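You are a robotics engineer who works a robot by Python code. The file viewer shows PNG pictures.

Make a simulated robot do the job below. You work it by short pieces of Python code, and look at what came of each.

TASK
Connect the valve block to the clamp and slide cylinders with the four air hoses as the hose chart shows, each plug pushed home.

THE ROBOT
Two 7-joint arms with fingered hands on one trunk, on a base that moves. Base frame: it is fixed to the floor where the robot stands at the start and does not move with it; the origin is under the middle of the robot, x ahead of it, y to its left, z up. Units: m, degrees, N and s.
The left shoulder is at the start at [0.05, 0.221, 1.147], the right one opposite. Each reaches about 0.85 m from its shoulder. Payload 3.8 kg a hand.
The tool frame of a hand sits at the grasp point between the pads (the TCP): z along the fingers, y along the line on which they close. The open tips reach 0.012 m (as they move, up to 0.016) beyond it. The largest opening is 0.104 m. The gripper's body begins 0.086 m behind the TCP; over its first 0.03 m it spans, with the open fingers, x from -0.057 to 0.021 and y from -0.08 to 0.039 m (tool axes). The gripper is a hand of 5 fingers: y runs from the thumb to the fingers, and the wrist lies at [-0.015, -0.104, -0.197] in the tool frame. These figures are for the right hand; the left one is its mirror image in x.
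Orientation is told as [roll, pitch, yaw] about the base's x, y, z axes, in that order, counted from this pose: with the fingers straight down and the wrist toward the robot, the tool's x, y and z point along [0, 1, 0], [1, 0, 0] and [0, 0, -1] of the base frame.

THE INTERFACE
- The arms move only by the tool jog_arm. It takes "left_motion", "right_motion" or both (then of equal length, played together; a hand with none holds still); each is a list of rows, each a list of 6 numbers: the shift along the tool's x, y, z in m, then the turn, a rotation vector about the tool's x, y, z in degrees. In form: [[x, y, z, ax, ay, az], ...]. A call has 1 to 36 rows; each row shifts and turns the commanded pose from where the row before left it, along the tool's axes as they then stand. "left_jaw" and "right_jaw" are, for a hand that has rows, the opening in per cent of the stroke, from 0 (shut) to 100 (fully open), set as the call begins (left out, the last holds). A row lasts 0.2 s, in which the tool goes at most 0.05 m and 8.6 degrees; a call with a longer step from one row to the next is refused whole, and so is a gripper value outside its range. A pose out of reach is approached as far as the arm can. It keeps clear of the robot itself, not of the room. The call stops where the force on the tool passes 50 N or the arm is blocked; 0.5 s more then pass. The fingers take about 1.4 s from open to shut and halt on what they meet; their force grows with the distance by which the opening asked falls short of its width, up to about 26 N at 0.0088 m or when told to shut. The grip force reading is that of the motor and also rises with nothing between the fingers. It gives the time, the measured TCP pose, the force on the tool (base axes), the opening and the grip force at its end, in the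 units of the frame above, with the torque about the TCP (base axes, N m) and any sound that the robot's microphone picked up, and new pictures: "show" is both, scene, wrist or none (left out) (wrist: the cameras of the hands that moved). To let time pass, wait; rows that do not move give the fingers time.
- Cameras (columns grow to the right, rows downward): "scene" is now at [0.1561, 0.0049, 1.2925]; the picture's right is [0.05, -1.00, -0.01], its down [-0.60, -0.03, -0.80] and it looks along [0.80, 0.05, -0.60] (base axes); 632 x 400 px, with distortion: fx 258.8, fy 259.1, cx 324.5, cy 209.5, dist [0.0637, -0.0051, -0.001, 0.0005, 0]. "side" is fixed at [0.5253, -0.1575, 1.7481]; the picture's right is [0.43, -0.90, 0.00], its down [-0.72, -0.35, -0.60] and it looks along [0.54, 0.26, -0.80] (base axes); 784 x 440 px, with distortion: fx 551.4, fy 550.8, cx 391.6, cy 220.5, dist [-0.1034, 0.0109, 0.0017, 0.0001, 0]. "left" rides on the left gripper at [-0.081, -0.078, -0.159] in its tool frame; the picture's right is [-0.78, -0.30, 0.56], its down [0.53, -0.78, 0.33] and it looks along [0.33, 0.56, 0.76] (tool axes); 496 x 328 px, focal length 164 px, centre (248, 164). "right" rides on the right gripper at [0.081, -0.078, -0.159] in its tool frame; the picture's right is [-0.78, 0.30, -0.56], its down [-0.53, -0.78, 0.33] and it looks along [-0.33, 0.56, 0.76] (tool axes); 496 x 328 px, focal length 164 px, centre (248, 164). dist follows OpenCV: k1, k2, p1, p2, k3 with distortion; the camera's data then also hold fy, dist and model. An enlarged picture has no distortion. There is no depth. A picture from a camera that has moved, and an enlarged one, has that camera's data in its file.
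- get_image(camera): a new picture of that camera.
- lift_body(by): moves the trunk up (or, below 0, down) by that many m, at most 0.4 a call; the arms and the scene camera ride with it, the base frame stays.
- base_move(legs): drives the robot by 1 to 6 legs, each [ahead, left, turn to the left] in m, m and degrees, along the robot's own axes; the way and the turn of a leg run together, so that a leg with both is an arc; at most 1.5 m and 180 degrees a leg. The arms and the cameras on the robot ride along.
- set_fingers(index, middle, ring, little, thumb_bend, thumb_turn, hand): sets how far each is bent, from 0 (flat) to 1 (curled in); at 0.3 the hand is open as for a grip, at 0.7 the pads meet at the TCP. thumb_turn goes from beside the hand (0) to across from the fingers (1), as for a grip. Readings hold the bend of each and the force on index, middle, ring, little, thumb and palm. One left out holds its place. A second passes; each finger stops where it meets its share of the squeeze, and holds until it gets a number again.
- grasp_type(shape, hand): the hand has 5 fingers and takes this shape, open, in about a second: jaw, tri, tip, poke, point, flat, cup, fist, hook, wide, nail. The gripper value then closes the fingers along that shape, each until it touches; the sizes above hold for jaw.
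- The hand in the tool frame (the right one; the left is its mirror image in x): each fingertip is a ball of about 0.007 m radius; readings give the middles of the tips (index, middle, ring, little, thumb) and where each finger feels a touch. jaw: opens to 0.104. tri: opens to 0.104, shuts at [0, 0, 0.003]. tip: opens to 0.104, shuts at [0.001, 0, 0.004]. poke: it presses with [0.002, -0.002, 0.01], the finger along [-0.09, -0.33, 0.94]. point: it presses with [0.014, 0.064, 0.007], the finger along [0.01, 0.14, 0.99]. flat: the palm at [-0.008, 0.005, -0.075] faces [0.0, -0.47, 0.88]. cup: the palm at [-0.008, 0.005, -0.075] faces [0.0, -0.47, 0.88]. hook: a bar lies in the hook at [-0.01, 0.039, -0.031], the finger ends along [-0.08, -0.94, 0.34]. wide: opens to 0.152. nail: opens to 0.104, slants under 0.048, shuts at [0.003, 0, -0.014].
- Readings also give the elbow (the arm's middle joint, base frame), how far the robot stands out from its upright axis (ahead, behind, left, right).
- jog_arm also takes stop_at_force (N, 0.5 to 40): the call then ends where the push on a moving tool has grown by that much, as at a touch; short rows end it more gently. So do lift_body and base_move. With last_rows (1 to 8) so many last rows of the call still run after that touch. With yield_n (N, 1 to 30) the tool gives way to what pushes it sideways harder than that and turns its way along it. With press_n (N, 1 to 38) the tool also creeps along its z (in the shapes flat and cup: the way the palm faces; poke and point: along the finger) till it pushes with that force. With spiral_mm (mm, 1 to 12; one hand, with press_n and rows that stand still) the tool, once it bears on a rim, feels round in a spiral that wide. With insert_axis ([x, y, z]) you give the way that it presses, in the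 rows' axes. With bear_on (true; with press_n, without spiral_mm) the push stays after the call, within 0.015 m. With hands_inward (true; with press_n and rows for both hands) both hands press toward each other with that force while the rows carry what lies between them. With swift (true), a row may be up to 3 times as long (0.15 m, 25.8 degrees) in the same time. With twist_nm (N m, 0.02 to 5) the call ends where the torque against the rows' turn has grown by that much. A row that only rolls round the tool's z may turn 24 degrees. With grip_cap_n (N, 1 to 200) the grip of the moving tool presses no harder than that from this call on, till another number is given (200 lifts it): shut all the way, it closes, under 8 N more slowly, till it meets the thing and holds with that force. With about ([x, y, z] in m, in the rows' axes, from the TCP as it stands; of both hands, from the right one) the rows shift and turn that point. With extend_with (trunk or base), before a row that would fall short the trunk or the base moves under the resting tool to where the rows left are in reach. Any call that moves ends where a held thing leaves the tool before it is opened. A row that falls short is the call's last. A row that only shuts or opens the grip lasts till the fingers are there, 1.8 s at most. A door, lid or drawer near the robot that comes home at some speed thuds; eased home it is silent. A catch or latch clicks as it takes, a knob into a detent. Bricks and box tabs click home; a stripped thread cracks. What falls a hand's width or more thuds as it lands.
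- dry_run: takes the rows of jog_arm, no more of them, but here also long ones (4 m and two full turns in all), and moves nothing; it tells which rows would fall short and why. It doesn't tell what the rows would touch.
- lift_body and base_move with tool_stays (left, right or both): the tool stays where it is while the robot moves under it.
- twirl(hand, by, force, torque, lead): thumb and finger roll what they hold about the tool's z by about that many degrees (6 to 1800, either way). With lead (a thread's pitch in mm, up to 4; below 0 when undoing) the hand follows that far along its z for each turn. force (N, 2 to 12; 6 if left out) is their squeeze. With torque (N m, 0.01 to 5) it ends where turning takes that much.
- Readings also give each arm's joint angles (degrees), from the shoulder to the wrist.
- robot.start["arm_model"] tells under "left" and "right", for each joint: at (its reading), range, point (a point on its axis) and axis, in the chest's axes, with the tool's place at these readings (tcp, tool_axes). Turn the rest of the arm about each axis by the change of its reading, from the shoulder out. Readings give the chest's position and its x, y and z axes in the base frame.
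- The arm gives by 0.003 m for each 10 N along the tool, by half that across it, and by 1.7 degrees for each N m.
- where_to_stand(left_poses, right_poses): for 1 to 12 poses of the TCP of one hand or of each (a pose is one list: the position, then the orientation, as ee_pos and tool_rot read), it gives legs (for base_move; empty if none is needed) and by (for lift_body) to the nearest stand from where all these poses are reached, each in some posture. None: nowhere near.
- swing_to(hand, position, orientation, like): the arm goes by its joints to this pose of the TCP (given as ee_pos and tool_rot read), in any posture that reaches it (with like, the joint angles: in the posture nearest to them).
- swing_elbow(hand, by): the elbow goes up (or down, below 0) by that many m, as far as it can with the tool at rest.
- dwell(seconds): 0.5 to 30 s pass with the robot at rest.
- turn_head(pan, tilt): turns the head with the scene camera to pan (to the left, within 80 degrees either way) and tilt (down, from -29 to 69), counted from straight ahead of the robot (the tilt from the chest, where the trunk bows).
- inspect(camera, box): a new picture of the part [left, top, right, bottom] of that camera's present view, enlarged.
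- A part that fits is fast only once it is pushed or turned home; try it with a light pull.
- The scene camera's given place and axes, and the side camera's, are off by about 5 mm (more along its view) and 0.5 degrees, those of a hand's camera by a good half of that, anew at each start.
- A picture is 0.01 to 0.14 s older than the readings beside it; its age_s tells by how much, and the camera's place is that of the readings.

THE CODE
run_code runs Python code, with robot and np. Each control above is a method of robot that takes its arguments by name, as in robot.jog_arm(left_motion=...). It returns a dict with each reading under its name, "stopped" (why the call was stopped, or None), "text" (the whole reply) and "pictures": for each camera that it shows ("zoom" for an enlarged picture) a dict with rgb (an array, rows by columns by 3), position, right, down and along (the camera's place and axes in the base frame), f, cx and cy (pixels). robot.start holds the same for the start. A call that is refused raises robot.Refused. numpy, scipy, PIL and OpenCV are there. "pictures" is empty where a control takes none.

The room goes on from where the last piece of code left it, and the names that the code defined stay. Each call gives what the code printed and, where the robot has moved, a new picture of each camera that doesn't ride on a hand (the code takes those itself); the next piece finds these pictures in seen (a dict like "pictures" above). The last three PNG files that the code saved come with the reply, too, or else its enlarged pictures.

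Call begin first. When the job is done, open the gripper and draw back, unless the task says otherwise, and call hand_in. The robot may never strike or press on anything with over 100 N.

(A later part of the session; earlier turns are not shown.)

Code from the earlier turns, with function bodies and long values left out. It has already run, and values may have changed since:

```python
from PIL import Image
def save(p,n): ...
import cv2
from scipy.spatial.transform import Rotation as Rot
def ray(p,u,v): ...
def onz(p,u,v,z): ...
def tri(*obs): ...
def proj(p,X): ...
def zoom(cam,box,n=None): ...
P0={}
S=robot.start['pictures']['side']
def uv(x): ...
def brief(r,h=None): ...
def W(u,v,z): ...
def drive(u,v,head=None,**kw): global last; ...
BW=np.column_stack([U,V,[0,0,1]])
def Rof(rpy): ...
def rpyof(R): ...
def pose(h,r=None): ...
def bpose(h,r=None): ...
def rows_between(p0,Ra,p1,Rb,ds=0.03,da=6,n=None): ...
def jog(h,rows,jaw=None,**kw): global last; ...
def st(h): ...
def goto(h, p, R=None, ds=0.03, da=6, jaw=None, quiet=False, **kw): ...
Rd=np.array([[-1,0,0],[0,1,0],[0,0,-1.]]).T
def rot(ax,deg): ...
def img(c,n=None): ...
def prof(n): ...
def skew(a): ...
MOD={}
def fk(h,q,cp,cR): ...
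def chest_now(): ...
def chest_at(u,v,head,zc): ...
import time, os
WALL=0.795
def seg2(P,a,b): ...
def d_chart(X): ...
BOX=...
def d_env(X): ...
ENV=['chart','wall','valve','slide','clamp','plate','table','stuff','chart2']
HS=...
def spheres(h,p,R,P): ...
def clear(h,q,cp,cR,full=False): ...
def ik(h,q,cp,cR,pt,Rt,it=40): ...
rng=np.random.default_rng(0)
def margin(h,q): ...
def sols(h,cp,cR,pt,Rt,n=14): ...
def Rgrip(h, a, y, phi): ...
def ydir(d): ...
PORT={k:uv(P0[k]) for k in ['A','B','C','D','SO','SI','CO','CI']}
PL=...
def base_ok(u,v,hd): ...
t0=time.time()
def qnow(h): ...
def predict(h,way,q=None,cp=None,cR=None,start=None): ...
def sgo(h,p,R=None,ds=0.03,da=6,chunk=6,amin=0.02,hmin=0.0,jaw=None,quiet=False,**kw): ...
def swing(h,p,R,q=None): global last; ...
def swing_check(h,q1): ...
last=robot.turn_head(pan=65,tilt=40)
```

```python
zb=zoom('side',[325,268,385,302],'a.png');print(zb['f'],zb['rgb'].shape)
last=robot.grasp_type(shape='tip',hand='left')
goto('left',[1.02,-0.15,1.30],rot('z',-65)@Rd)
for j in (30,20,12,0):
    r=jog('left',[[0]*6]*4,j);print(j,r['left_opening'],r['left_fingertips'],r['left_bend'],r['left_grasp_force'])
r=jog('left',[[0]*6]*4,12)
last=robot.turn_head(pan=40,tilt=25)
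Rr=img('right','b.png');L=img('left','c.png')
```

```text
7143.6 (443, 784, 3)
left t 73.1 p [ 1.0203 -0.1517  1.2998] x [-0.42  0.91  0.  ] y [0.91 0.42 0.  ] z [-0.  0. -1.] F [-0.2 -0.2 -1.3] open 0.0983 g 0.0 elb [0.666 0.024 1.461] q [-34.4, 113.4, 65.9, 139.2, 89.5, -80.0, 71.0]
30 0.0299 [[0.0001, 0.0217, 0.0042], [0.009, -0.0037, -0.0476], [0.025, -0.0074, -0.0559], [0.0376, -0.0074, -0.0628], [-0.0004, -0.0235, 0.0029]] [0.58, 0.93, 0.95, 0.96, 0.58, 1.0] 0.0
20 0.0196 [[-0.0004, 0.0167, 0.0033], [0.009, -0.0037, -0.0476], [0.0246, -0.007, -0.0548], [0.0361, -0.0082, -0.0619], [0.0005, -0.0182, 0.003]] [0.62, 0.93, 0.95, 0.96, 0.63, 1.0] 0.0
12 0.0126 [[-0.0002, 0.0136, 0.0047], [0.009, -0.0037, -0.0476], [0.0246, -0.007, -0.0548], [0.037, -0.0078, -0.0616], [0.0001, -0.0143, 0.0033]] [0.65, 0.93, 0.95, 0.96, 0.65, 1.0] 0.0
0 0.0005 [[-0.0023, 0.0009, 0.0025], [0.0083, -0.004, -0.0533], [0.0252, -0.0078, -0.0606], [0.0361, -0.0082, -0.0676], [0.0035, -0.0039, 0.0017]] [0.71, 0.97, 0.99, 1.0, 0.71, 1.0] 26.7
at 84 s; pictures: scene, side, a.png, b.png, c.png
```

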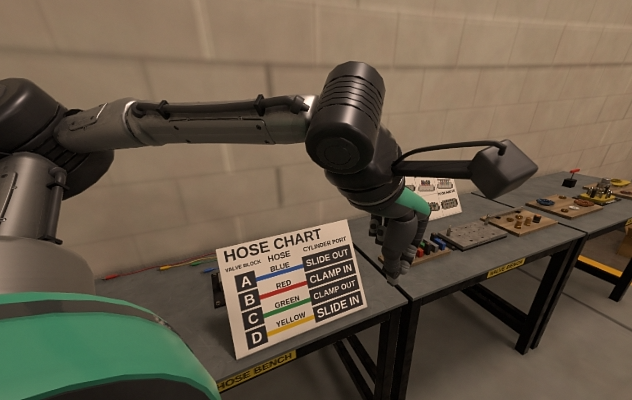

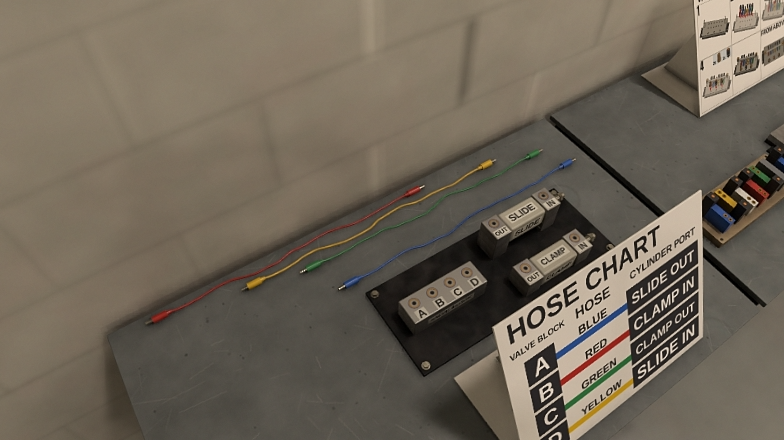

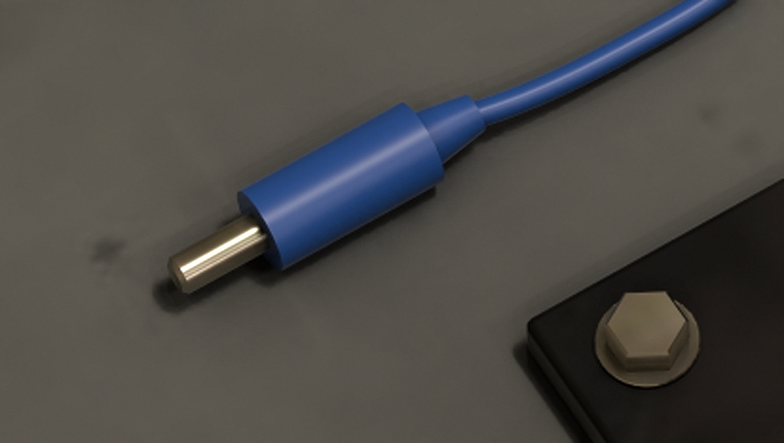

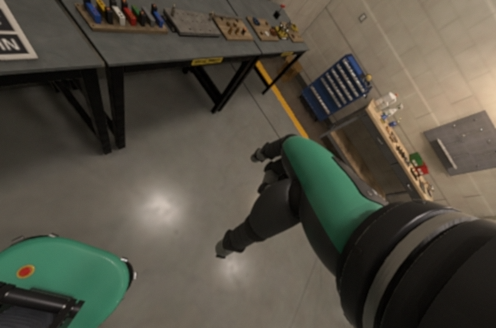

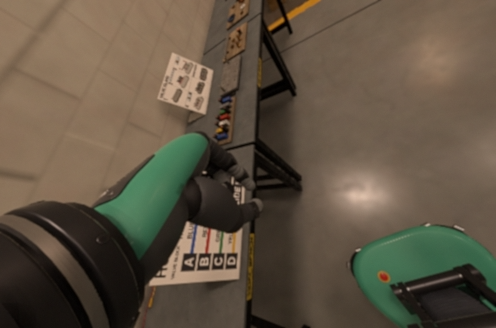

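```python
def zoom_at(cam,Xb,half,n=None):
    p=img(cam);c=proj(p,BW@np.array(Xb));H,Wd=p['rgb'].shape[:2];hh=half*H/Wd
    x0=np.clip(c[0]-half,0,Wd-2*half);y0=np.clip(c[1]-hh,0,H-2*hh)
    return zoom(cam,[x0,y0,x0+2*half,y0+2*hh],n)
def mark(p,pts,n,col=(255,0,0),s=1,lab=None,r=3):
    im=cv2.resize(p['rgb'],None,fx=s,fy=s,interpolation=cv2.INTER_CUBIC)
    im=(255*(im/255.)**0.7).astype(np.uint8)
    for i,X in enumerate(pts):
        q=(proj(p,BW@np.array(X))+0.0)*s
        cv2.circle(im,(int(round(q[0])),int(round(q[1]))),r,col,1)
        if lab: cv2.putText(im,str(lab[i]),(int(q[0])+4,int(q[1])-4),0,0.4,col,1)
    Image.fromarray(im).save(n)
def handgrid(h,plane,n):
    p,R=bpose(h);z=zoom_at('scene',p+R@[0,0,-0.04],110)
    g=[(a,b) for a in np.arange(-0.06,0.061,0.02) for b in np.arange(-0.10,0.021,0.02)]
    mark(z,[p+R@([a,0,b] if plane=='x' else [0,a,b]) for a,b in g],n,s=1.6,lab=['%d,%d'%(round(a*100),round(b*100)) for a,b in g],col=(255,255,0),r=2)
goto('left',[1.15,-0.25,1.38],rot('z',-80)@rot('u',20)@Rd)
last=robot.turn_head(pan=15,tilt=10)
handgrid('left','x','a.png')
goto('left',[1.15,-0.25,1.38],rot('z',-150)@rot('u',30)@Rd)
handgrid('left','y','b.png')
```

```text
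left t 88.3 p [ 1.1494 -0.2516  1.3823] x [-0.17  0.98 -0.  ] y [0.93 0.17 0.34] z [ 0.33  0.06 -0.94] F [ 0.3  0.3 -0.3] open 0.0134 g 0.1 elb [ 0.762 -0.025  1.533] q [-38.2, 138.3, 73.7, 125.0, 77.3, -63.7, 76.7]
left t 93.3 p [ 1.1512 -0.2491  1.3778] x [0.87 0.49 0.01] y [ 0.42 -0.76  0.5 ] z [ 0.25 -0.43 -0.87] F [ 0.7 -0.6 -0.4] open 0.0134 g 0.1 elb [0.763 0.025 1.438] q [-63.2, 126.3, 81.2, 102.8, 155.2, -47.6, -52.4]
at 93 s; pictures: scene, side, a.png, b.png
```

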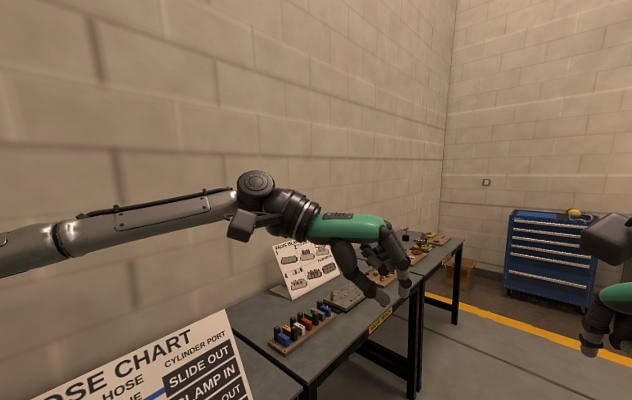

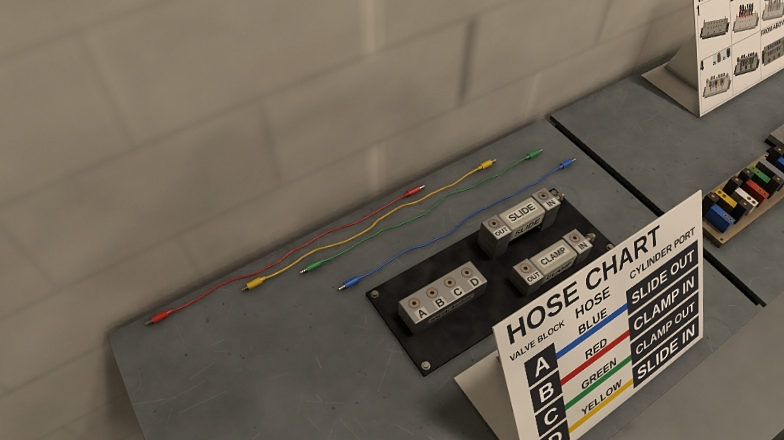

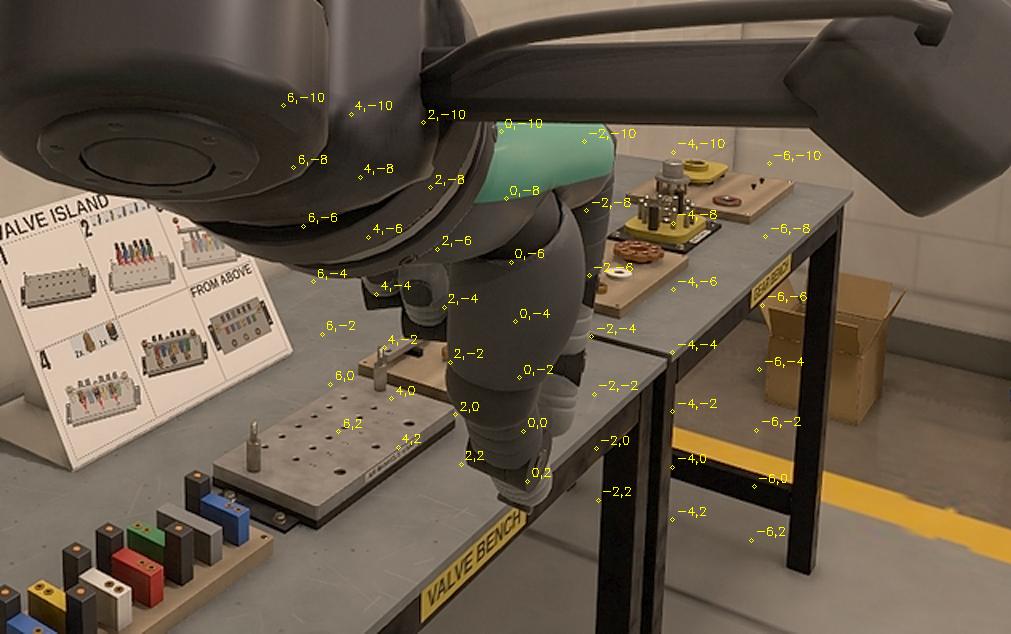

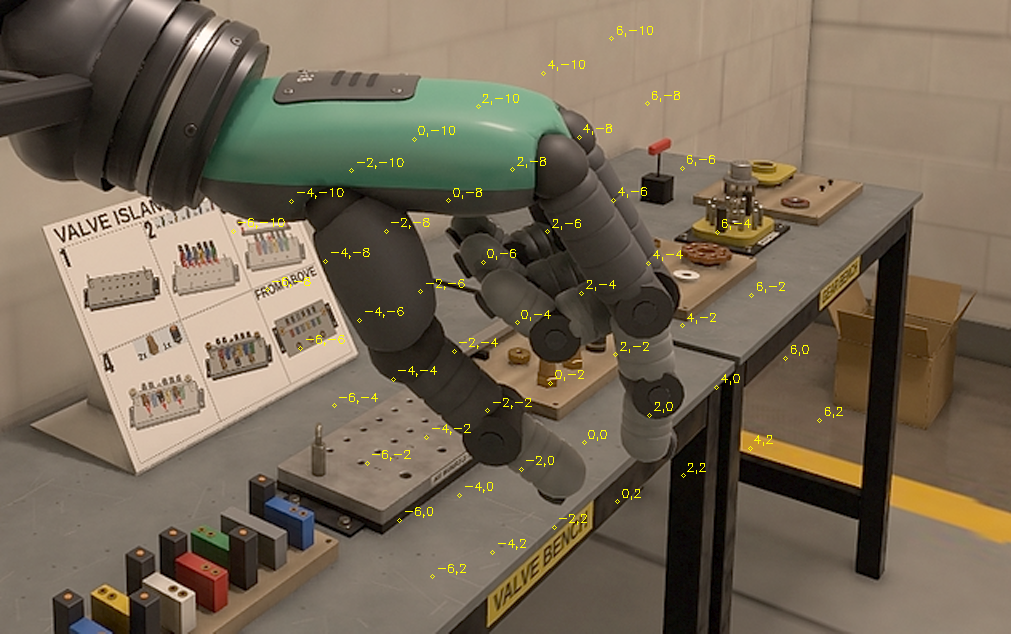

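```python
for b in [(0.72,-0.05,-65,1.28),(0.72,-0.05,-50,1.28),(0.68,-0.06,-65,1.28)]:
  cp,cR=chest_at(*b);print('BASE',b,base_ok(*b[:3]))
  H0=np.array([0.6,0.6,1.0]);seen_q=[]
  for s,q in sols('left',cp,cR,H0,Rd,30):
    if any(np.abs(q-o).max()<0.6 for o in seen_q) or s<0.04:continue
    seen_q.append(q);print(np.degrees(q).round(),fk('left',q,cp,cR)[2][3].round(2))
    Rp=Rgrip('left',[-1,0,0],[0,1,0],48)
    for nm,way in {'v':[([0.76,0.63,0.84],Rd),([0.4,0.63,0.85],Rd),([0.4,0.63,0.85],Rp)],
                   'SO':[([1.03,0.557,0.98],Rgrip('left',[0,0,-1],ydir(-60),48)),([1.03,0.557,0.93],Rgrip('left',[0,0,-1],ydir(-60),48))],
                   'A':[([0.82,0.507,0.91],Rgrip('left',[0,0,-1],ydir(-80),48))],
                   'turn':[([0.96,0.63,0.95],Rd),([0.96,0.63,0.84],Rd),([0.75,0.6,0.98],rot('z',-90)@Rd),([0.6,0.55,0.86],rot('z',-170)@Rd)]}.items():
        print('    ',nm,predict('left',way,q,cp,cR))
    if len(seen_q)>2:break
```

```text
BASE (0.72, -0.05, -65, 1.28) (0.125, np.float64(0.029))
[-23.  19.  69. 122.  25. -89.  18.] [0.5  0.22 1.03]
     v {'ok': True, 'hand': (0.024, 'plate', 11), 'arm': (0.076, 'valve', 26), 'margin': 22.4, 'q': array([-34.,  20.,  53.,  91., -17., -62.,  18.])}
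     SO {'ok': True, 'hand': (0.029, 'slide', 8), 'arm': (0.035, 'chart', 17), 'margin': 21.7, 'q': array([ 27.,  27.,  25.,  62.,  62., -78., -17.])}
     A {'ok': True, 'hand': (0.032, 'valve', 8), 'arm': (0.099, 'wall', 25), 'margin': 13.2, 'q': array([   0.,   32.,   42.,   75.,   78., -102.,  -35.])}
     turn {'ok': True, 'hand': (0.023, 'plate', 11), 'arm': (0.004, 'chart', 19), 'margin': 8.8, 'q': array([ -33.,   57.,   35.,   68.,   89., -106., -143.])}
BASE (0.72, -0.05, -50, 1.28) (0.123, np.float64(0.023))
[  99.  115. -109.  118. -132.   61. -114.] [0.34 0.28 1.26]
     v {'ok': True, 'hand': (0.024, 'plate', 11), 'arm': (0.075, 'valve', 26), 'margin': 8.1, 'q': array([  78.,   90., -130.,   87., -156.,   65., -103.])}
     SO {'ok': False, 'hand': (0.038, 'slide', 10), 'arm': (0.115, 'valve', 26), 'margin': 1.1, 'q': array([  47.,   51.,  -52.,   63.,  -80.,   42., -171.])}
     A {'ok': False, 'hand': (0.025, 'valve', 10), 'arm': (0.142, 'chart', 26), 'margin': 1.1, 'q': array([ -12.,   54.,   12.,   97.,  -98.,   70., -171.])}
     turn {'ok': False, 'hand': (0.023, 'plate', 11), 'arm': (0.061, 'slide', 26), 'margin': 1.1, 'q': array([ -65.,  140.,  -23.,   73., -163.,  -67., -171.])}
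[ -8.  28.  44. 118.  18. -91.  21.] [0.47 0.23 1.03]
     v {'ok': True, 'hand': (0.024, 'plate', 11), 'arm': (0.076, 'valve', 26), 'margin': 26.1, 'q': array([-22.,  35.,  30.,  87., -17., -68.,  23.])}
     SO {'ok': True, 'hand': (0.029, 'slide', 8), 'arm': (0.031, 'chart', 17), 'margin': 23.9, 'q': array([ 50.,  17.,  11.,  37.,  56., -73., -25.])}
     A {'ok': True, 'hand': (0.032, 'valve', 8), 'arm': (0.099, 'wall', 25), 'margin': 14.2, 'q': array([  22.,   29.,   20.,   64.,   71., -101.,  -37.])}
     turn {'ok': True, 'hand': (0.023, 'plate', 11), 'arm': (-0.005, 'chart', 19), 'margin': 5.3, 'q': array([  12.,   58.,   -5.,   59.,   81., -110., -142.])}
[ 44. 115. -70. 118.  53. -45.  82.] [0.37 0.31 1.36]
     v {'ok': True, 'hand': (0.024, 'plate', 11), 'arm': (0.075, 'valve', 26), 'margin': 27.7, 'q': array([ 18.,  90., -70.,  87.,  24., -64.,  77.])}
     SO {'ok': True, 'hand': (0.029, 'slide', 8), 'arm': (0.089, 'chart', 17), 'margin': 26.9, 'q': array([ 57.,  35., -50.,  37., 113., -56., -23.])}
     A {'ok': True, 'hand': (0.032, 'valve', 8), 'arm': (0.099, 'wall', 25), 'margin': 16.3, 'q': array([ 52.,  68., -76.,  64., 148., -65., -50.])}
     turn {'ok': True, 'hand': (0.023, 'plate', 11), 'arm': (0.053, 'chart', 19), 'margin': 23.1, 'q': array([  42.,   75.,  -66.,   59.,  116.,  -92., -145.])}
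BASE (0.68, -0.06, -65, 1.28) (0.098, np.float64(0.039))
[-22.  23.  62. 121.  22. -90.  24.] [0.46 0.24 1.04]
     v {'ok': True, 'hand': (0.024, 'plate', 11), 'arm': (0.076, 'valve', 26), 'margin': 23.9, 'q': array([-35.,  27.,  46.,  91., -15., -68.,  25.])}
     SO {'ok': True, 'hand': (0.029, 'slide', 8), 'arm': (0.045, 'chart', 17), 'margin': 23.2, 'q': array([ 36.,  28.,  19.,  50.,  62., -74., -19.])}
     A {'ok': True, 'hand': (0.032, 'valve', 8), 'arm': (0.099, 'wall', 25), 'margin': 16.8, 'q': array([  6.,  34.,  36.,  70.,  78., -98., -34.])}
     turn {'ok': True, 'hand': (0.023, 'plate', 11), 'arm': (0.011, 'chart', 19), 'margin': 9.8, 'q': array([ -24.,   60.,   26.,   66.,   90., -105., -140.])}
[ 59. 130. -90. 121.  51. -44.  84.] [0.37 0.31 1.37]
     v {'ok': True, 'hand': (0.024, 'plate', 11), 'arm': (0.075, 'valve', 26), 'margin': 16.9, 'q': array([  36.,  100., -102.,   91.,   30.,  -59.,   92.])}
     SO {'ok': True, 'hand': (0.029, 'slide', 8), 'arm': (0.113, 'wall', 25), 'margin': 18.2, 'q': array([ 58.,  59., -74.,  50., 145., -44., -27.])}
     A {'ok': False, 'hand': (0.042, 'valve', 8), 'arm': (0.117, 'wall', 25), 'margin': 1.1, 'q': array([ 110.,   90., -146.,   79.,  163.,  -53.,  -56.])}
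     turn {'ok': True, 'hand': (0.023, 'plate', 11), 'arm': (0.061, 'slide', 26), 'margin': 19.8, 'q': array([  66.,   92., -110.,   66.,  137.,  -80., -150.])}
[  49.  131.  -85.  121. -129.   39.  -90.] [0.39 0.32 1.4 ]
     v {'ok': True, 'hand': (0.024, 'plate', 11), 'arm': (0.075, 'valve', 26), 'margin': 1.1, 'q': array([  53.,  101., -117.,   91., -152.,   61.,  -91.])}
     SO {'ok': False, 'hand': (0.045, 'slide', 10), 'arm': (0.114, 'valve', 26), 'margin': 1.1, 'q': array([  23.,   63.,  -28.,   67.,  -78.,   41., -171.])}
     A {'ok': False, 'hand': (0.044, 'valve', 6), 'arm': (0.121, 'chart', 26), 'margin': 1.1, 'q': array([ 133.,  117., -146.,  110.,  -91.,   46., -171.])}
     turn {'ok': False, 'hand': (0.023, 'plate', 11), 'arm': (0.053, 'wall', 25), 'margin': 1.1, 'q': array([ -65.,  125.,  -29.,   68., -163.,  -71., -171.])}
at 93 s; pictures: none, as the robot has not moved
```

```python
sgo('left',[1.0,0.0,1.30],rot('z',-80)@Rd)
sgo('left',[0.72,0.22,1.2],rot('z',-30)@Rd)
cp,cR=chest_now()
q1,ok=ik('left',np.radians([44,115,-70,118,53,-45,82]),cp,cR,np.array([0.66,0.25,1.12]),Rd);print(np.degrees(q1).round(),ok,swing_check('left',q1))
```

```text
left t 99.7 p [ 0.9974 -0.001   1.3019] x [-0.18  0.98 -0.01] y [ 0.98  0.18 -0.  ] z [-0.   -0.01 -1.  ] F [-0.4  0.3  0.6] open 0.0134 g 0.0 elb [0.594 0.028 1.363] q [-30.4, 89.2, 58.0, 124.3, 92.8, -78.1, 20.7]
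   err 0.0034 0.5 [(0.362, 'chart', 7), (0.378, 'chart', 17)]
left t 104.4 p [0.719  0.2199 1.2   ] x [-0.86  0.5  -0.  ] y [0.5  0.86 0.  ] z [ 0.  0. -1.] F [-0.2  0.2 -0.2] open 0.0134 g 0.1 elb [ 0.494 -0.089  1.216] q [-41.4, 46.2, 78.7, 114.3, 61.0, -88.7, 9.3]
   err 0.001 0.2 [(0.154, 'chart', 10), (0.279, 'chart', 26)]
[ 41. 134. -79. 112.  69. -32.  73.] True ((0.067, 'chart', 10), (0.189, 'chart', 26))
at 104 s; pictures: scene, side
```

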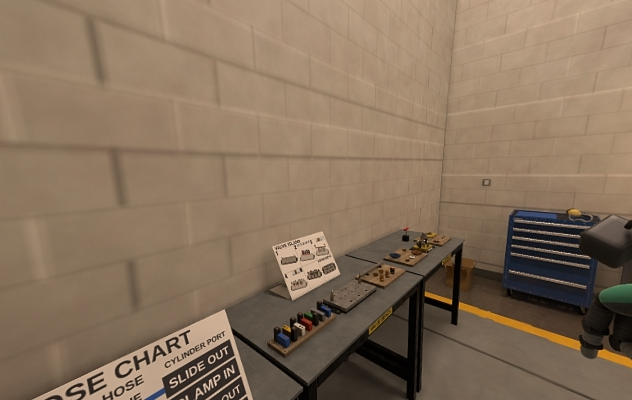

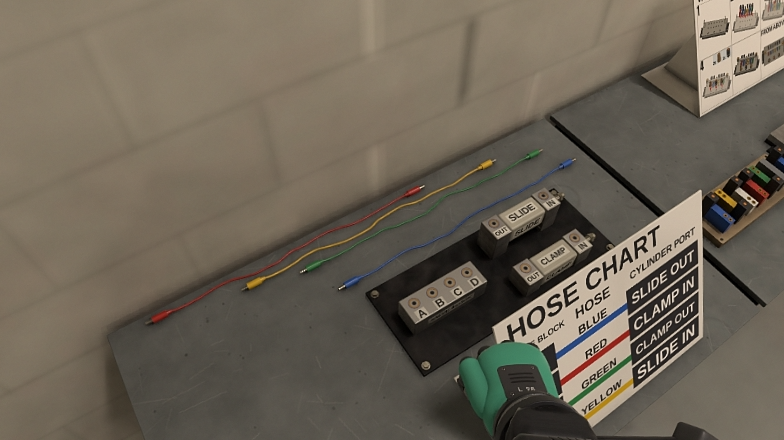

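```python
REF={}
REF['valve']=zoom_at('side',(PORT['B']+PORT['C'])/2,65,'a.png')
REF['cyl']=zoom_at('side',(PORT['SO']+PORT['CI'])/2,80,'b.png')
sgo('left',[0.66,0.15,1.2],rot('z',-15)@Rd)
r=drive(0.72,-0.16);st('left');st('right')
sgo('right',[1.15,-0.22,1.25],rot('z',-30)@Rd)
Rr=img('right','c.png')
```

```text
left t 108.6 p [0.6602 0.15   1.1986] x [-0.97  0.26  0.01] y [0.26 0.97 0.  ] z [-0.01  0.   -1.  ] F [-0.4 -0.3  0.7] open 0.0134 g 0.1 elb [ 0.473 -0.153  1.186] q [-44.1, 31.2, 87.3, 131.7, 55.8, -97.0, 19.9]
   err 0.0014 0.4 [(0.226, 'chart', 10), (0.345, 'chart', 26)]
base uv [ 0.723  -0.1582] -65.3 None
left t 111.2 p [0.6072 0.4415 1.1963] x [-0.97  0.26  0.  ] y [0.26 0.97 0.  ] z [-0.  0. -1.] F [-0.7 -0.3 -0.2] open 0.0134 g 0.1 elb [0.422 0.137 1.188] q [-44.2, 31.3, 87.3, 131.7, 55.8, -97.0, 20.0]
right t 111.2 p [ 1.1753 -0.1669  1.3205] x [-0.42  0.91 -0.  ] y [0.91 0.42 0.  ] z [ 0. -0. -1.] F [-0.3 -0.3 -0.2] open 0.0977 g 0.1 elb [ 1.081 -0.509  1.343] q [78.4, 60.5, -45.3, 127.1, -107.8, 102.8, -124.4]
right t 113.0 p [ 1.1514 -0.225   1.2498] x [-0.87  0.5   0.  ] y [0.5  0.87 0.  ] z [-0.  0. -1.] F [-0.4  0.7  0.7] open 0.0977 g 0.0 elb [ 0.975 -0.611  1.369] q [59.1, 91.1, -40.7, 133.7, -82.8, 65.9, -169.9]
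   err 0.0052 0.3 [(0.536, 'chart', 10), (0.645, 'chart', 26)]
at 113 s; pictures: scene, side, a.png, b.png, c.png
```

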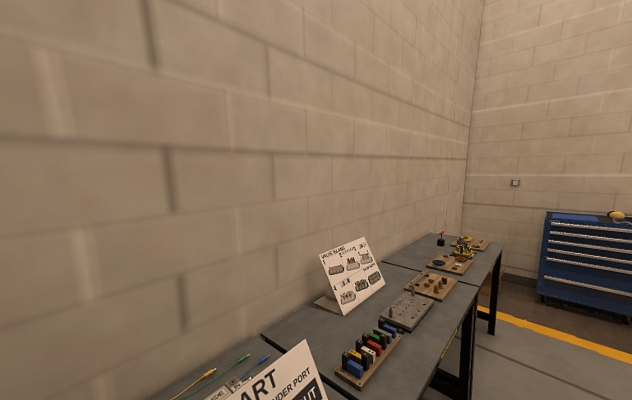

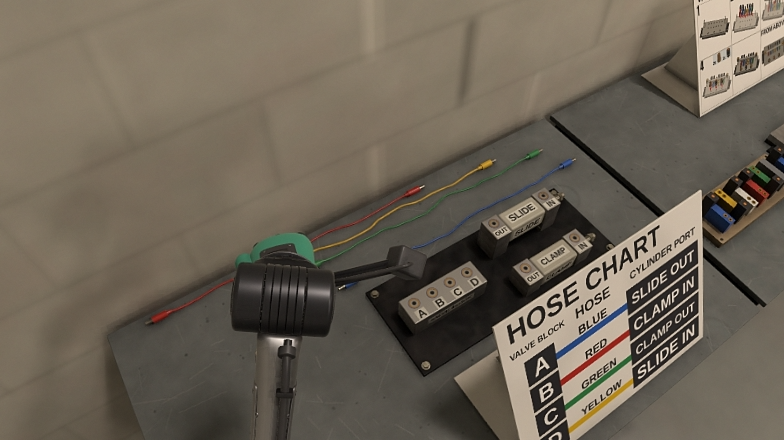

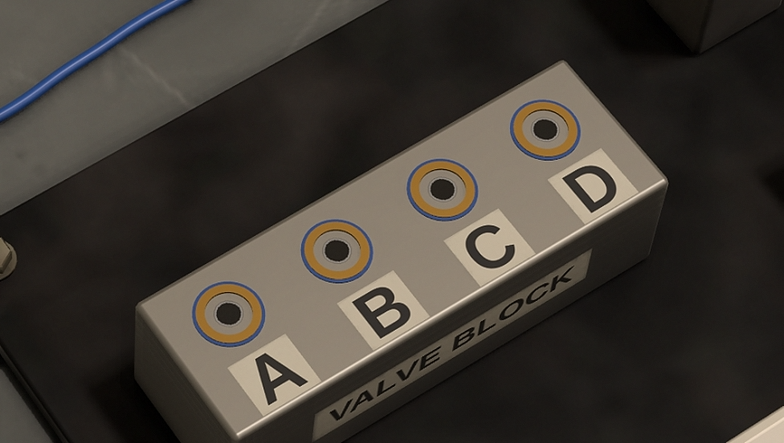

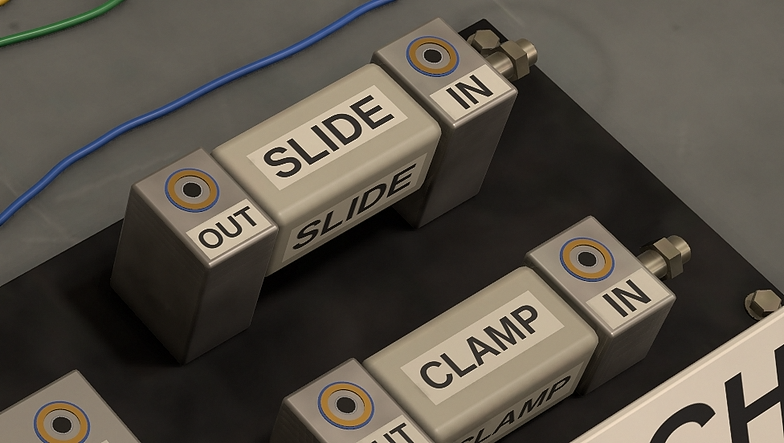

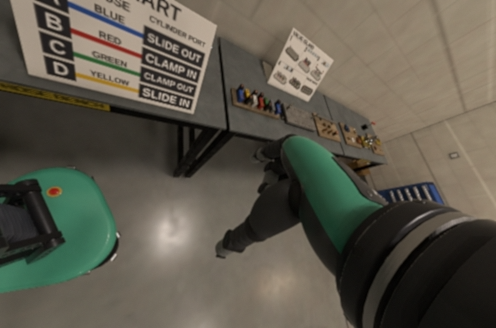

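```python
cp,cR=chest_now()
for yd in (10,30):
    Rt=rot('z',yd)@rot('u',15)@Rd;pt=np.array([1.22,-0.15,1.12])
    s=sols('right',cp,cR,pt,Rt,20)
    for a,q in s[:5]: print(yd,round(a,3),np.degrees(q).round(),swing_check('right',q))
print(predict('right',[(pt,Rt)]))
```

```text
10 0.08 [ 72.  71. -80. 101. -52.  52. 116.] ((0.418, 'table', 10), (0.534, 'table', 26))
10 0.08 [ 53.  68. -56. 101. -61.  57. 121.] ((0.418, 'table', 10), (0.534, 'table', 26))
10 0.08 [ 67.  70. -74. 101. 126. -53. -62.] ((0.418, 'table', 10), (0.534, 'table', 26))
10 0.08 [ 38.  62. -37. 101. 110. -64. -56.] ((0.418, 'table', 10), (0.534, 'table', 26))
10 0.08 [ 65.  70. -72. 101. -55.  54. 118.] ((0.418, 'table', 10), (0.534, 'table', 26))
30 0.08 [  92.   61. -104.   86.  -35.   66.   93.] ((0.417, 'chart', 7), (0.522, 'table', 26))
30 0.08 [ 66.  60. -69.  86. 129. -74. -78.] ((0.412, 'table', 10), (0.522, 'table', 26))
30 0.08 [ 74.  61. -80.  87. -46.  71.  99.] ((0.417, 'chart', 7), (0.522, 'table', 26))
30 0.08 [ 79.  61. -87.  86. -43.  70.  97.] ((0.417, 'chart', 7), (0.522, 'table', 26))
30 0.08 [ 56.  57. -54.  87. -59.  79. 105.] ((0.417, 'chart', 7), (0.522, 'table', 26))
{'ok': False, 'hand': (0.352, 'chart', 10), 'arm': (0.473, 'table', 26), 'margin': 1.1, 'q': array([ 106.,   40., -146.,   67., -163.,  -74., -119.])}
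at 113 s; pictures: none, as the robot has not moved
```

```python
swing('right',pt,Rt,[66,60,-69,86,129,-74,-78])
Rr=img('right')
ub=uv(np.array(last['robot x, y, heading'][:2]+[0]))
mark(Rr,[[ub[0]+0.05,ub[1]+d,0.83] for d in np.arange(0,0.31,0.05)],'a.png',s=2,lab=range(0,35,5),col=(255,255,0))
```

```text
right t 119.8 p [ 1.2205 -0.1499  1.119 ] x [-0.86 -0.5   0.  ] y [-0.48  0.84  0.26] z [-0.13  0.22 -0.97] F [ 0.   0.4 -0.8] open 0.0977 g 0.0 elb [ 1.071 -0.505  1.29 ] q [65.1, 59.7, -67.3, 86.5, 128.0, -74.9, -77.9]
[(0.418, 'chart', 7), (0.523, 'table', 26)]
at 120 s; pictures: scene, side, a.png
```

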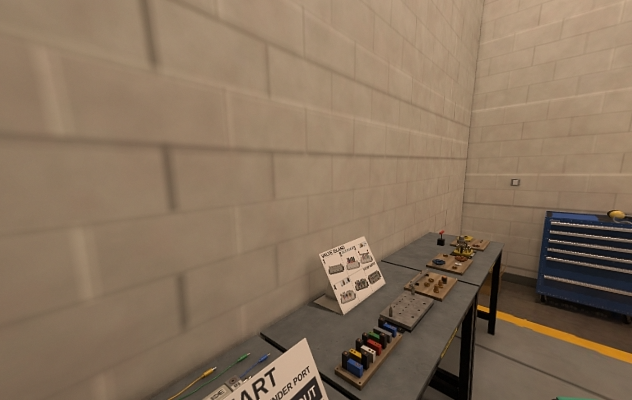

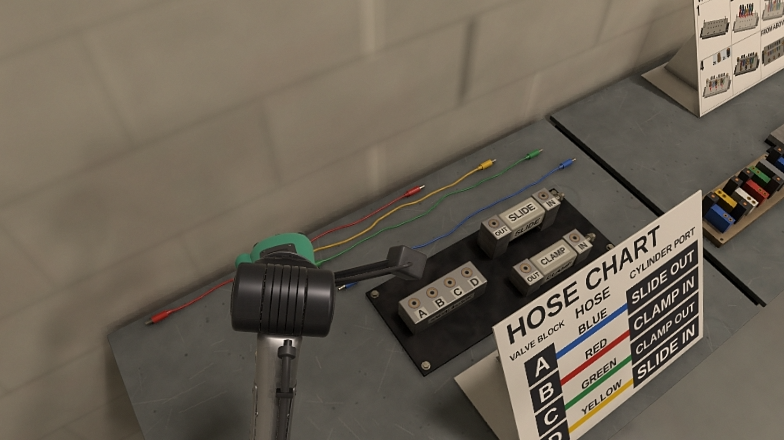

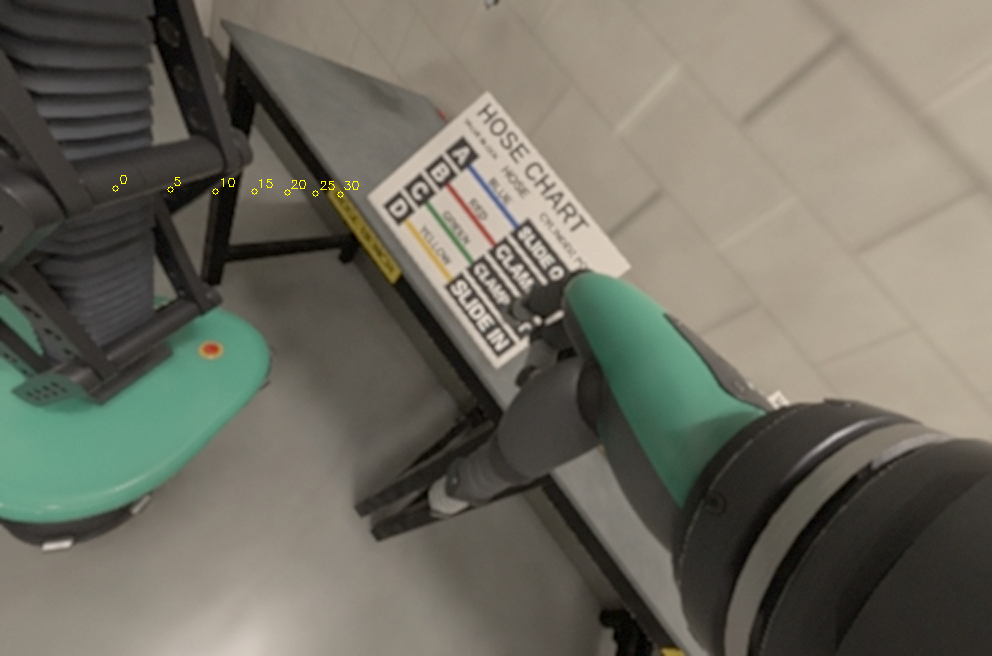

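```python
last=robot.lift_body(by=-0.06)
r=drive(0.72,-0.06);st('left');st('right');print(chest_now())
Rr=img('right')
ub=uv(np.array(last['robot x, y, heading'][:2]+[0]))
mark(Rr,[[ub[0]+0.05,ub[1]+d,0.83] for d in np.arange(0,0.31,0.05)],'a.png',s=2,lab=range(0,35,5),col=(255,255,0))
L=img('left');mark(L,list(PORT.values())+[np.r_[PL[k],0.838] for k in PL],'b.png',s=2)
```

```text
base uv [ 0.7207 -0.0722] -65.0 stopped in leg 1: the robot was blocked (trunk on something outside, left, 0.80 m up); the commanded pose is now the measured one
left t 126.0 p [0.6036 0.5266 1.1386] x [-0.97  0.26  0.01] y [0.26 0.97 0.  ] z [-0.  0. -1.] F [0.8 0.4 0.3] open 0.0134 g 0.0 elb [0.476 0.244 1.08 ] q [-25.3, 29.7, 84.4, 131.8, 46.2, -108.3, 10.2]
right t 126.0 p [ 1.2157 -0.0618  1.06  ] x [-0.86 -0.5   0.  ] y [-0.48  0.84  0.26] z [-0.13  0.22 -0.97] F [ 0.7 -0.4 -0.4] open 0.0977 g 0.1 elb [ 1.056 -0.388  1.152] q [41.2, 47.4, -28.9, 88.0, 106.7, -89.6, -69.5]
(array([ 0.6997, -0.082 ,  1.2936]), array([[ 0.9053, -0.4242,  0.0213],
       [ 0.4241,  0.9055,  0.01  ],
       [-0.0235,  0.    ,  0.9997]]))
at 127 s; pictures: scene, side, a.png, b.png
```

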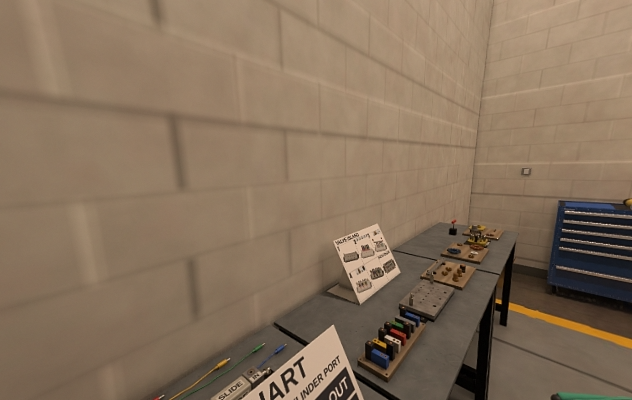

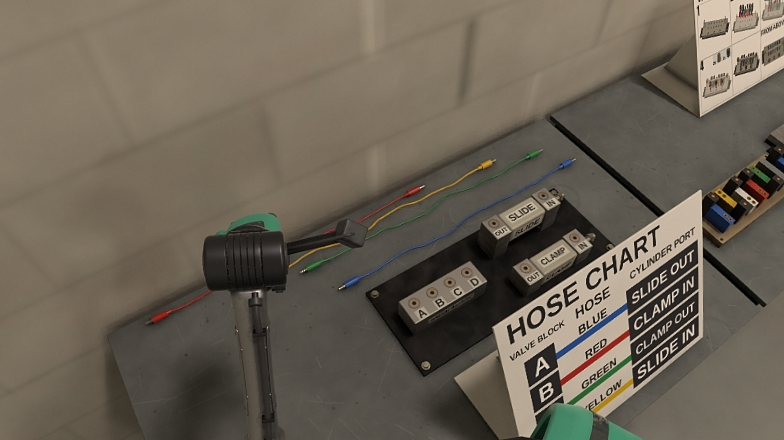

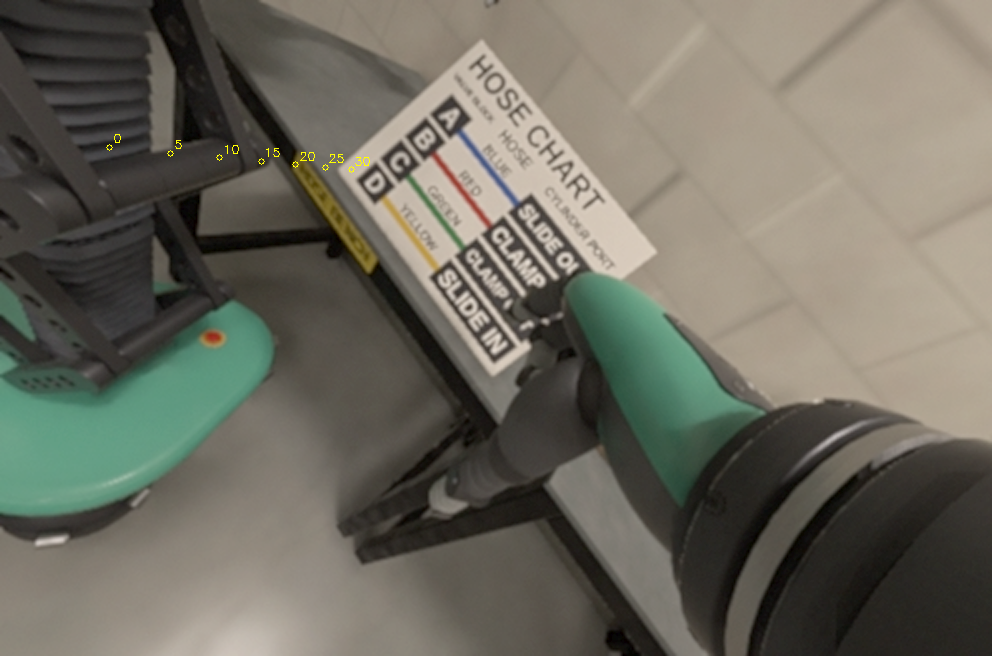

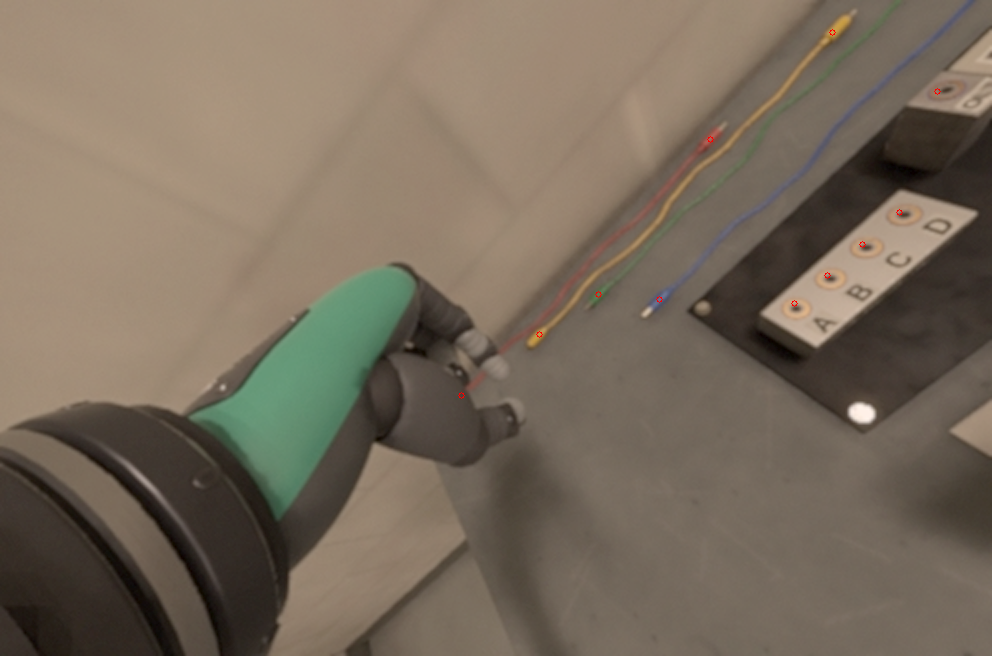

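```python
r=drive(0.72,-0.103)
z=zoom_at('side',(PORT['B']+PORT['C'])/2,65)
print('bench shift px',cv2.phaseCorrelate(z['rgb'][...,1].astype(np.float32),REF['valve']['rgb'][...,1].astype(np.float32)))
sgo('right',[1.22,-0.22,1.12])
sgo('left',[0.62,0.58,1.05],Rd)
last=robot.swing_elbow(hand='left',by=0.25);st('left');print(last['stopped'],chest_now()[0])
cp,cR=chest_now()
Rp=Rgrip('left',[-1,0,0],[0,1,0],48)
for nm,way in {'v':[([0.76,0.63,0.84],Rd),([0.4,0.63,0.85],Rd),([0.4,0.63,0.85],Rp)],
               'SO':[([1.03,0.557,0.98],Rgrip('left',[0,0,-1],ydir(-60),48)),([1.03,0.557,0.93],Rgrip('left',[0,0,-1],ydir(-60),48))],
               'A':[([0.82,0.507,0.91],Rgrip('left',[0,0,-1],ydir(-80),48))],
               'turn':[([0.96,0.63,0.95],Rd),([0.96,0.63,0.84],Rd),([0.75,0.6,0.98],rot('z',-90)@Rd),([0.6,0.55,0.86],rot('z',-170)@Rd)]}.items():
    print('    ',nm,predict('left',way))
```

```text
base uv [ 0.7212 -0.1031] -64.7 None
bench shift px ((-0.00936551063796287, -0.0016735839380146444), 0.9433274837917752)
right t 131.7 p [ 1.2215 -0.2174  1.1198] x [-0.87 -0.5   0.  ] y [-0.48  0.84  0.26] z [-0.13  0.23 -0.97] F [ 0.4 -0.   0. ] open 0.0977 g 0.0 elb [ 1.029 -0.486  1.197] q [34.6, 63.0, -16.2, 89.3, 119.1, -99.6, -74.2]
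   err 0.003 0.1 [(0.466, 'table', 7), (0.568, 'table', 12)]
left t 133.4 p [0.6191 0.5793 1.0509] x [-1.    0.01  0.  ] y [ 0.01  1.   -0.  ] z [-0. -0. -1.] F [-0.7  0.8  0. ] open 0.0134 g 0.0 elb [0.474 0.222 1.083] q [-26.9, 31.8, 67.1, 116.8, 29.9, -90.9, 25.2]
   err 0.0015 0.4 [(0.173, 'wall', 1), (0.181, 'table', 17)]
left t 136.6 p [0.6177 0.5811 1.0509] x [-1. -0.  0.] y [-0.  1. -0.] z [-0. -0. -1.] F [ 0.4  0.3 -0.3] open 0.0134 g 0.0 elb [0.871 0.283 1.256] q [84.1, 7.0, 95.2, 116.8, -48.8, -71.6, -64.9]
None [ 0.698  -0.1136  1.2944]
     v {'ok': True, 'hand': (0.024, 'plate', 11), 'arm': (-0.033, 'chart', 19), 'margin': 20.1, 'q': array([ 45.,  20., 116.,  75., -46., -18., -65.])}
     SO {'ok': True, 'hand': (0.029, 'slide', 8), 'arm': (0.017, 'chart', 17), 'margin': 25.8, 'q': array([ 72.,  25., 118.,  28., -43., -78., -55.])}
     A {'ok': True, 'hand': (0.032, 'valve', 8), 'arm': (0.015, 'chart', 17), 'margin': 5.9, 'q': array([  69.,   28.,  118.,   52.,  -54., -109.,  -89.])}
     turn {'ok': False, 'hand': (0.023, 'plate', 11), 'arm': (-0.026, 'chart', 19), 'margin': 1.1, 'q': array([   2.,   55.,   28.,   40.,   61., -114., -158.])}
at 137 s; pictures: scene, side, 098_zoom.png
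```

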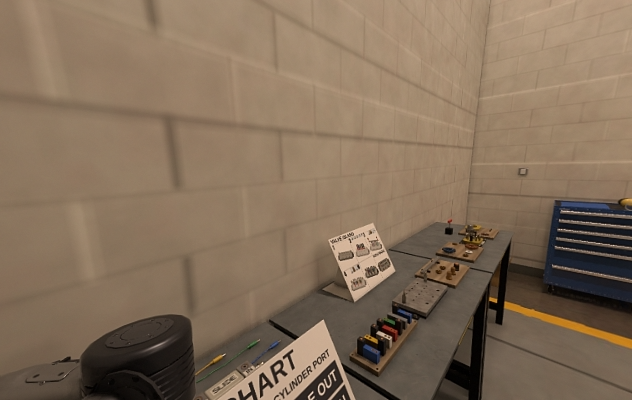

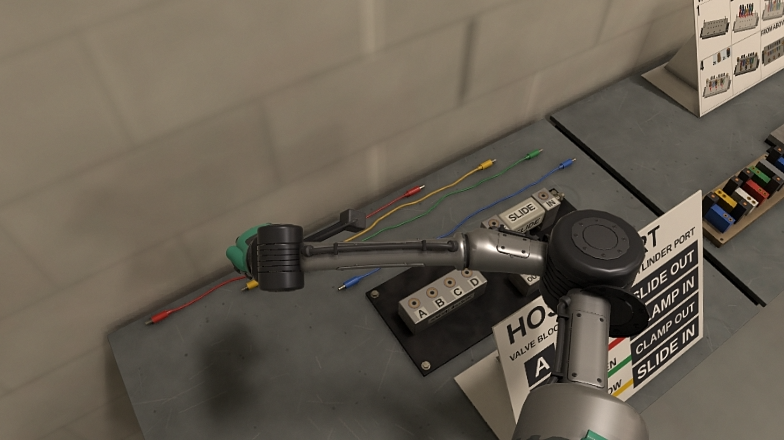

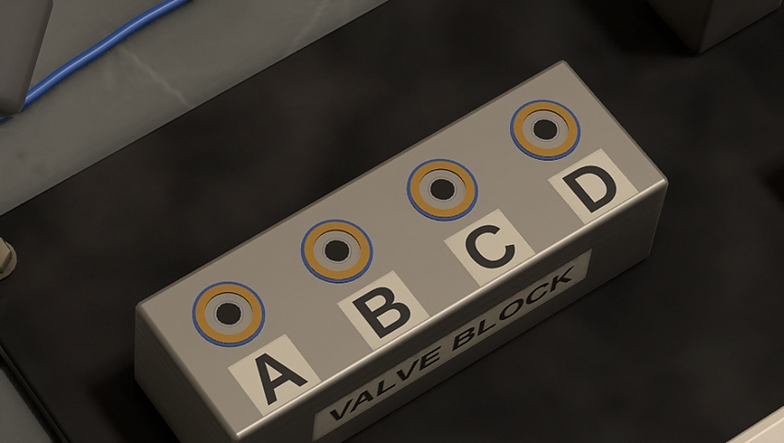

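```python
S1=img('side')
def shift(a,b,box):
    x0,y0,x1,y1=box
    return np.round(cv2.phaseCorrelate(a['rgb'][y0:y1,x0:x1,1].astype(np.float32),b['rgb'][y0:y1,x0:x1,1].astype(np.float32))[0],2)
print('chart shift',shift(S,S1,(650,180,720,300)),shift(S,S1,(450,320,530,400)))
cp,cR=chest_now();p,R=bpose('left')
def circle(h,q,cp,cR,pt,Rt,step=0.06,n=120):
    out=[q.copy()];prev=None
    for sgn in(1,-1):
        qq=q.copy();prev=None;seq=[]
        for i in range(n):
            p_,R_,P,A=fk(h,qq,cp,cR);J=np.vstack([np.cross(A,p_-P).T,A.T]);nv=np.linalg.svd(J)[2][-1]
            if prev is None: nv=nv*sgn*np.sign(nv[2]+1e-9)
            elif nv@prev<0: nv=-nv
            prev=nv;q2,ok=ik(h,qq+nv*step,cp,cR,pt,Rt)
            if not ok or margin(h,q2).min()<1.5:break
            qq=q2;seq.append(qq)
        out=out+seq if sgn==1 else seq[::-1]+out
    return out
for q in circle('left',qnow('left'),cp,cR,p,R)[::6]:
    print(np.degrees(q).round(),fk('left',q,cp,cR)[2][3].round(2),clear('left',q,cp,cR,1)[1])
```

```text
chart shift [0.   0.01] [-0.04 -0.01]
[-64.  43.  74. 116.  48. -73.  48.] [0.39 0.23 1.2 ] (0.237, 'chart', 26)
[-49.  39.  70. 116.  41. -81.  40.] [0.41 0.23 1.15] (0.237, 'chart', 26)
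[-34.  35.  68. 116.  34. -88.  31.] [0.45 0.22 1.1 ] (0.203, 'table', 17)
[-20.  30.  67. 116.  25. -94.  21.] [0.5  0.22 1.07] (0.165, 'table', 17)
[ -7.  25.  67. 116.  16. -98.  10.] [0.56 0.23 1.04] (0.14, 'table', 17)
[   6.   20.   69.  116.    5. -100.   -2.] [0.62 0.23 1.03] (0.128, 'chart', 17)
[  18.   16.   72.  116.   -5. -100.  -13.] [0.68 0.24 1.03] (0.069, 'chart', 17)
[ 31.  12.  75. 116. -15. -98. -25.] [0.73 0.24 1.05] (0.018, 'chart', 17)
[ 44.   9.  79. 116. -25. -94. -36.] [0.78 0.25 1.09] (-0.009, 'chart', 17)
[ 57.   7.  84. 116. -34. -88. -46.] [0.83 0.26 1.13] (-0.0, 'chart', 18)
[ 70.   7.  90. 116. -42. -80. -56.] [0.86 0.27 1.19] (0.029, 'chart', 17)
[ 84.   7.  95. 117. -49. -72. -65.] [0.87 0.28 1.26] (0.081, 'chart', 17)
[ 98.   9. 100. 116. -55. -62. -73.] [0.86 0.29 1.32] (0.14, 'chart', 19)
[112.  12. 105. 116. -60. -51. -81.] [0.84 0.3  1.38] (0.183, 'chart', 20)
[126.  16. 109. 116. -63. -40. -90.] [0.8  0.3  1.44] (0.212, 'chart', 21)
[139.  21. 111. 116. -64. -29. -99.] [0.75 0.3  1.48] (0.23, 'chart', 22)
[ 151.   25.  113.  116.  -61.  -19. -111.] [0.7  0.3  1.51] (0.237, 'chart', 26)
[ 159.   28.  113.  116.  -52.  -13. -126.] [0.66 0.29 1.52] (0.237, 'chart', 26)
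[ 165.   30.  113.  116.  -40.  -10. -142.] [0.64 0.29 1.52] (0.237, 'chart', 26)
[ 168.   32.  113.  116.  -27.   -8. -157.] [0.62 0.29 1.52] (0.237, 'chart', 26)
at 139 s; pictures: none, as the robot has not moved
```

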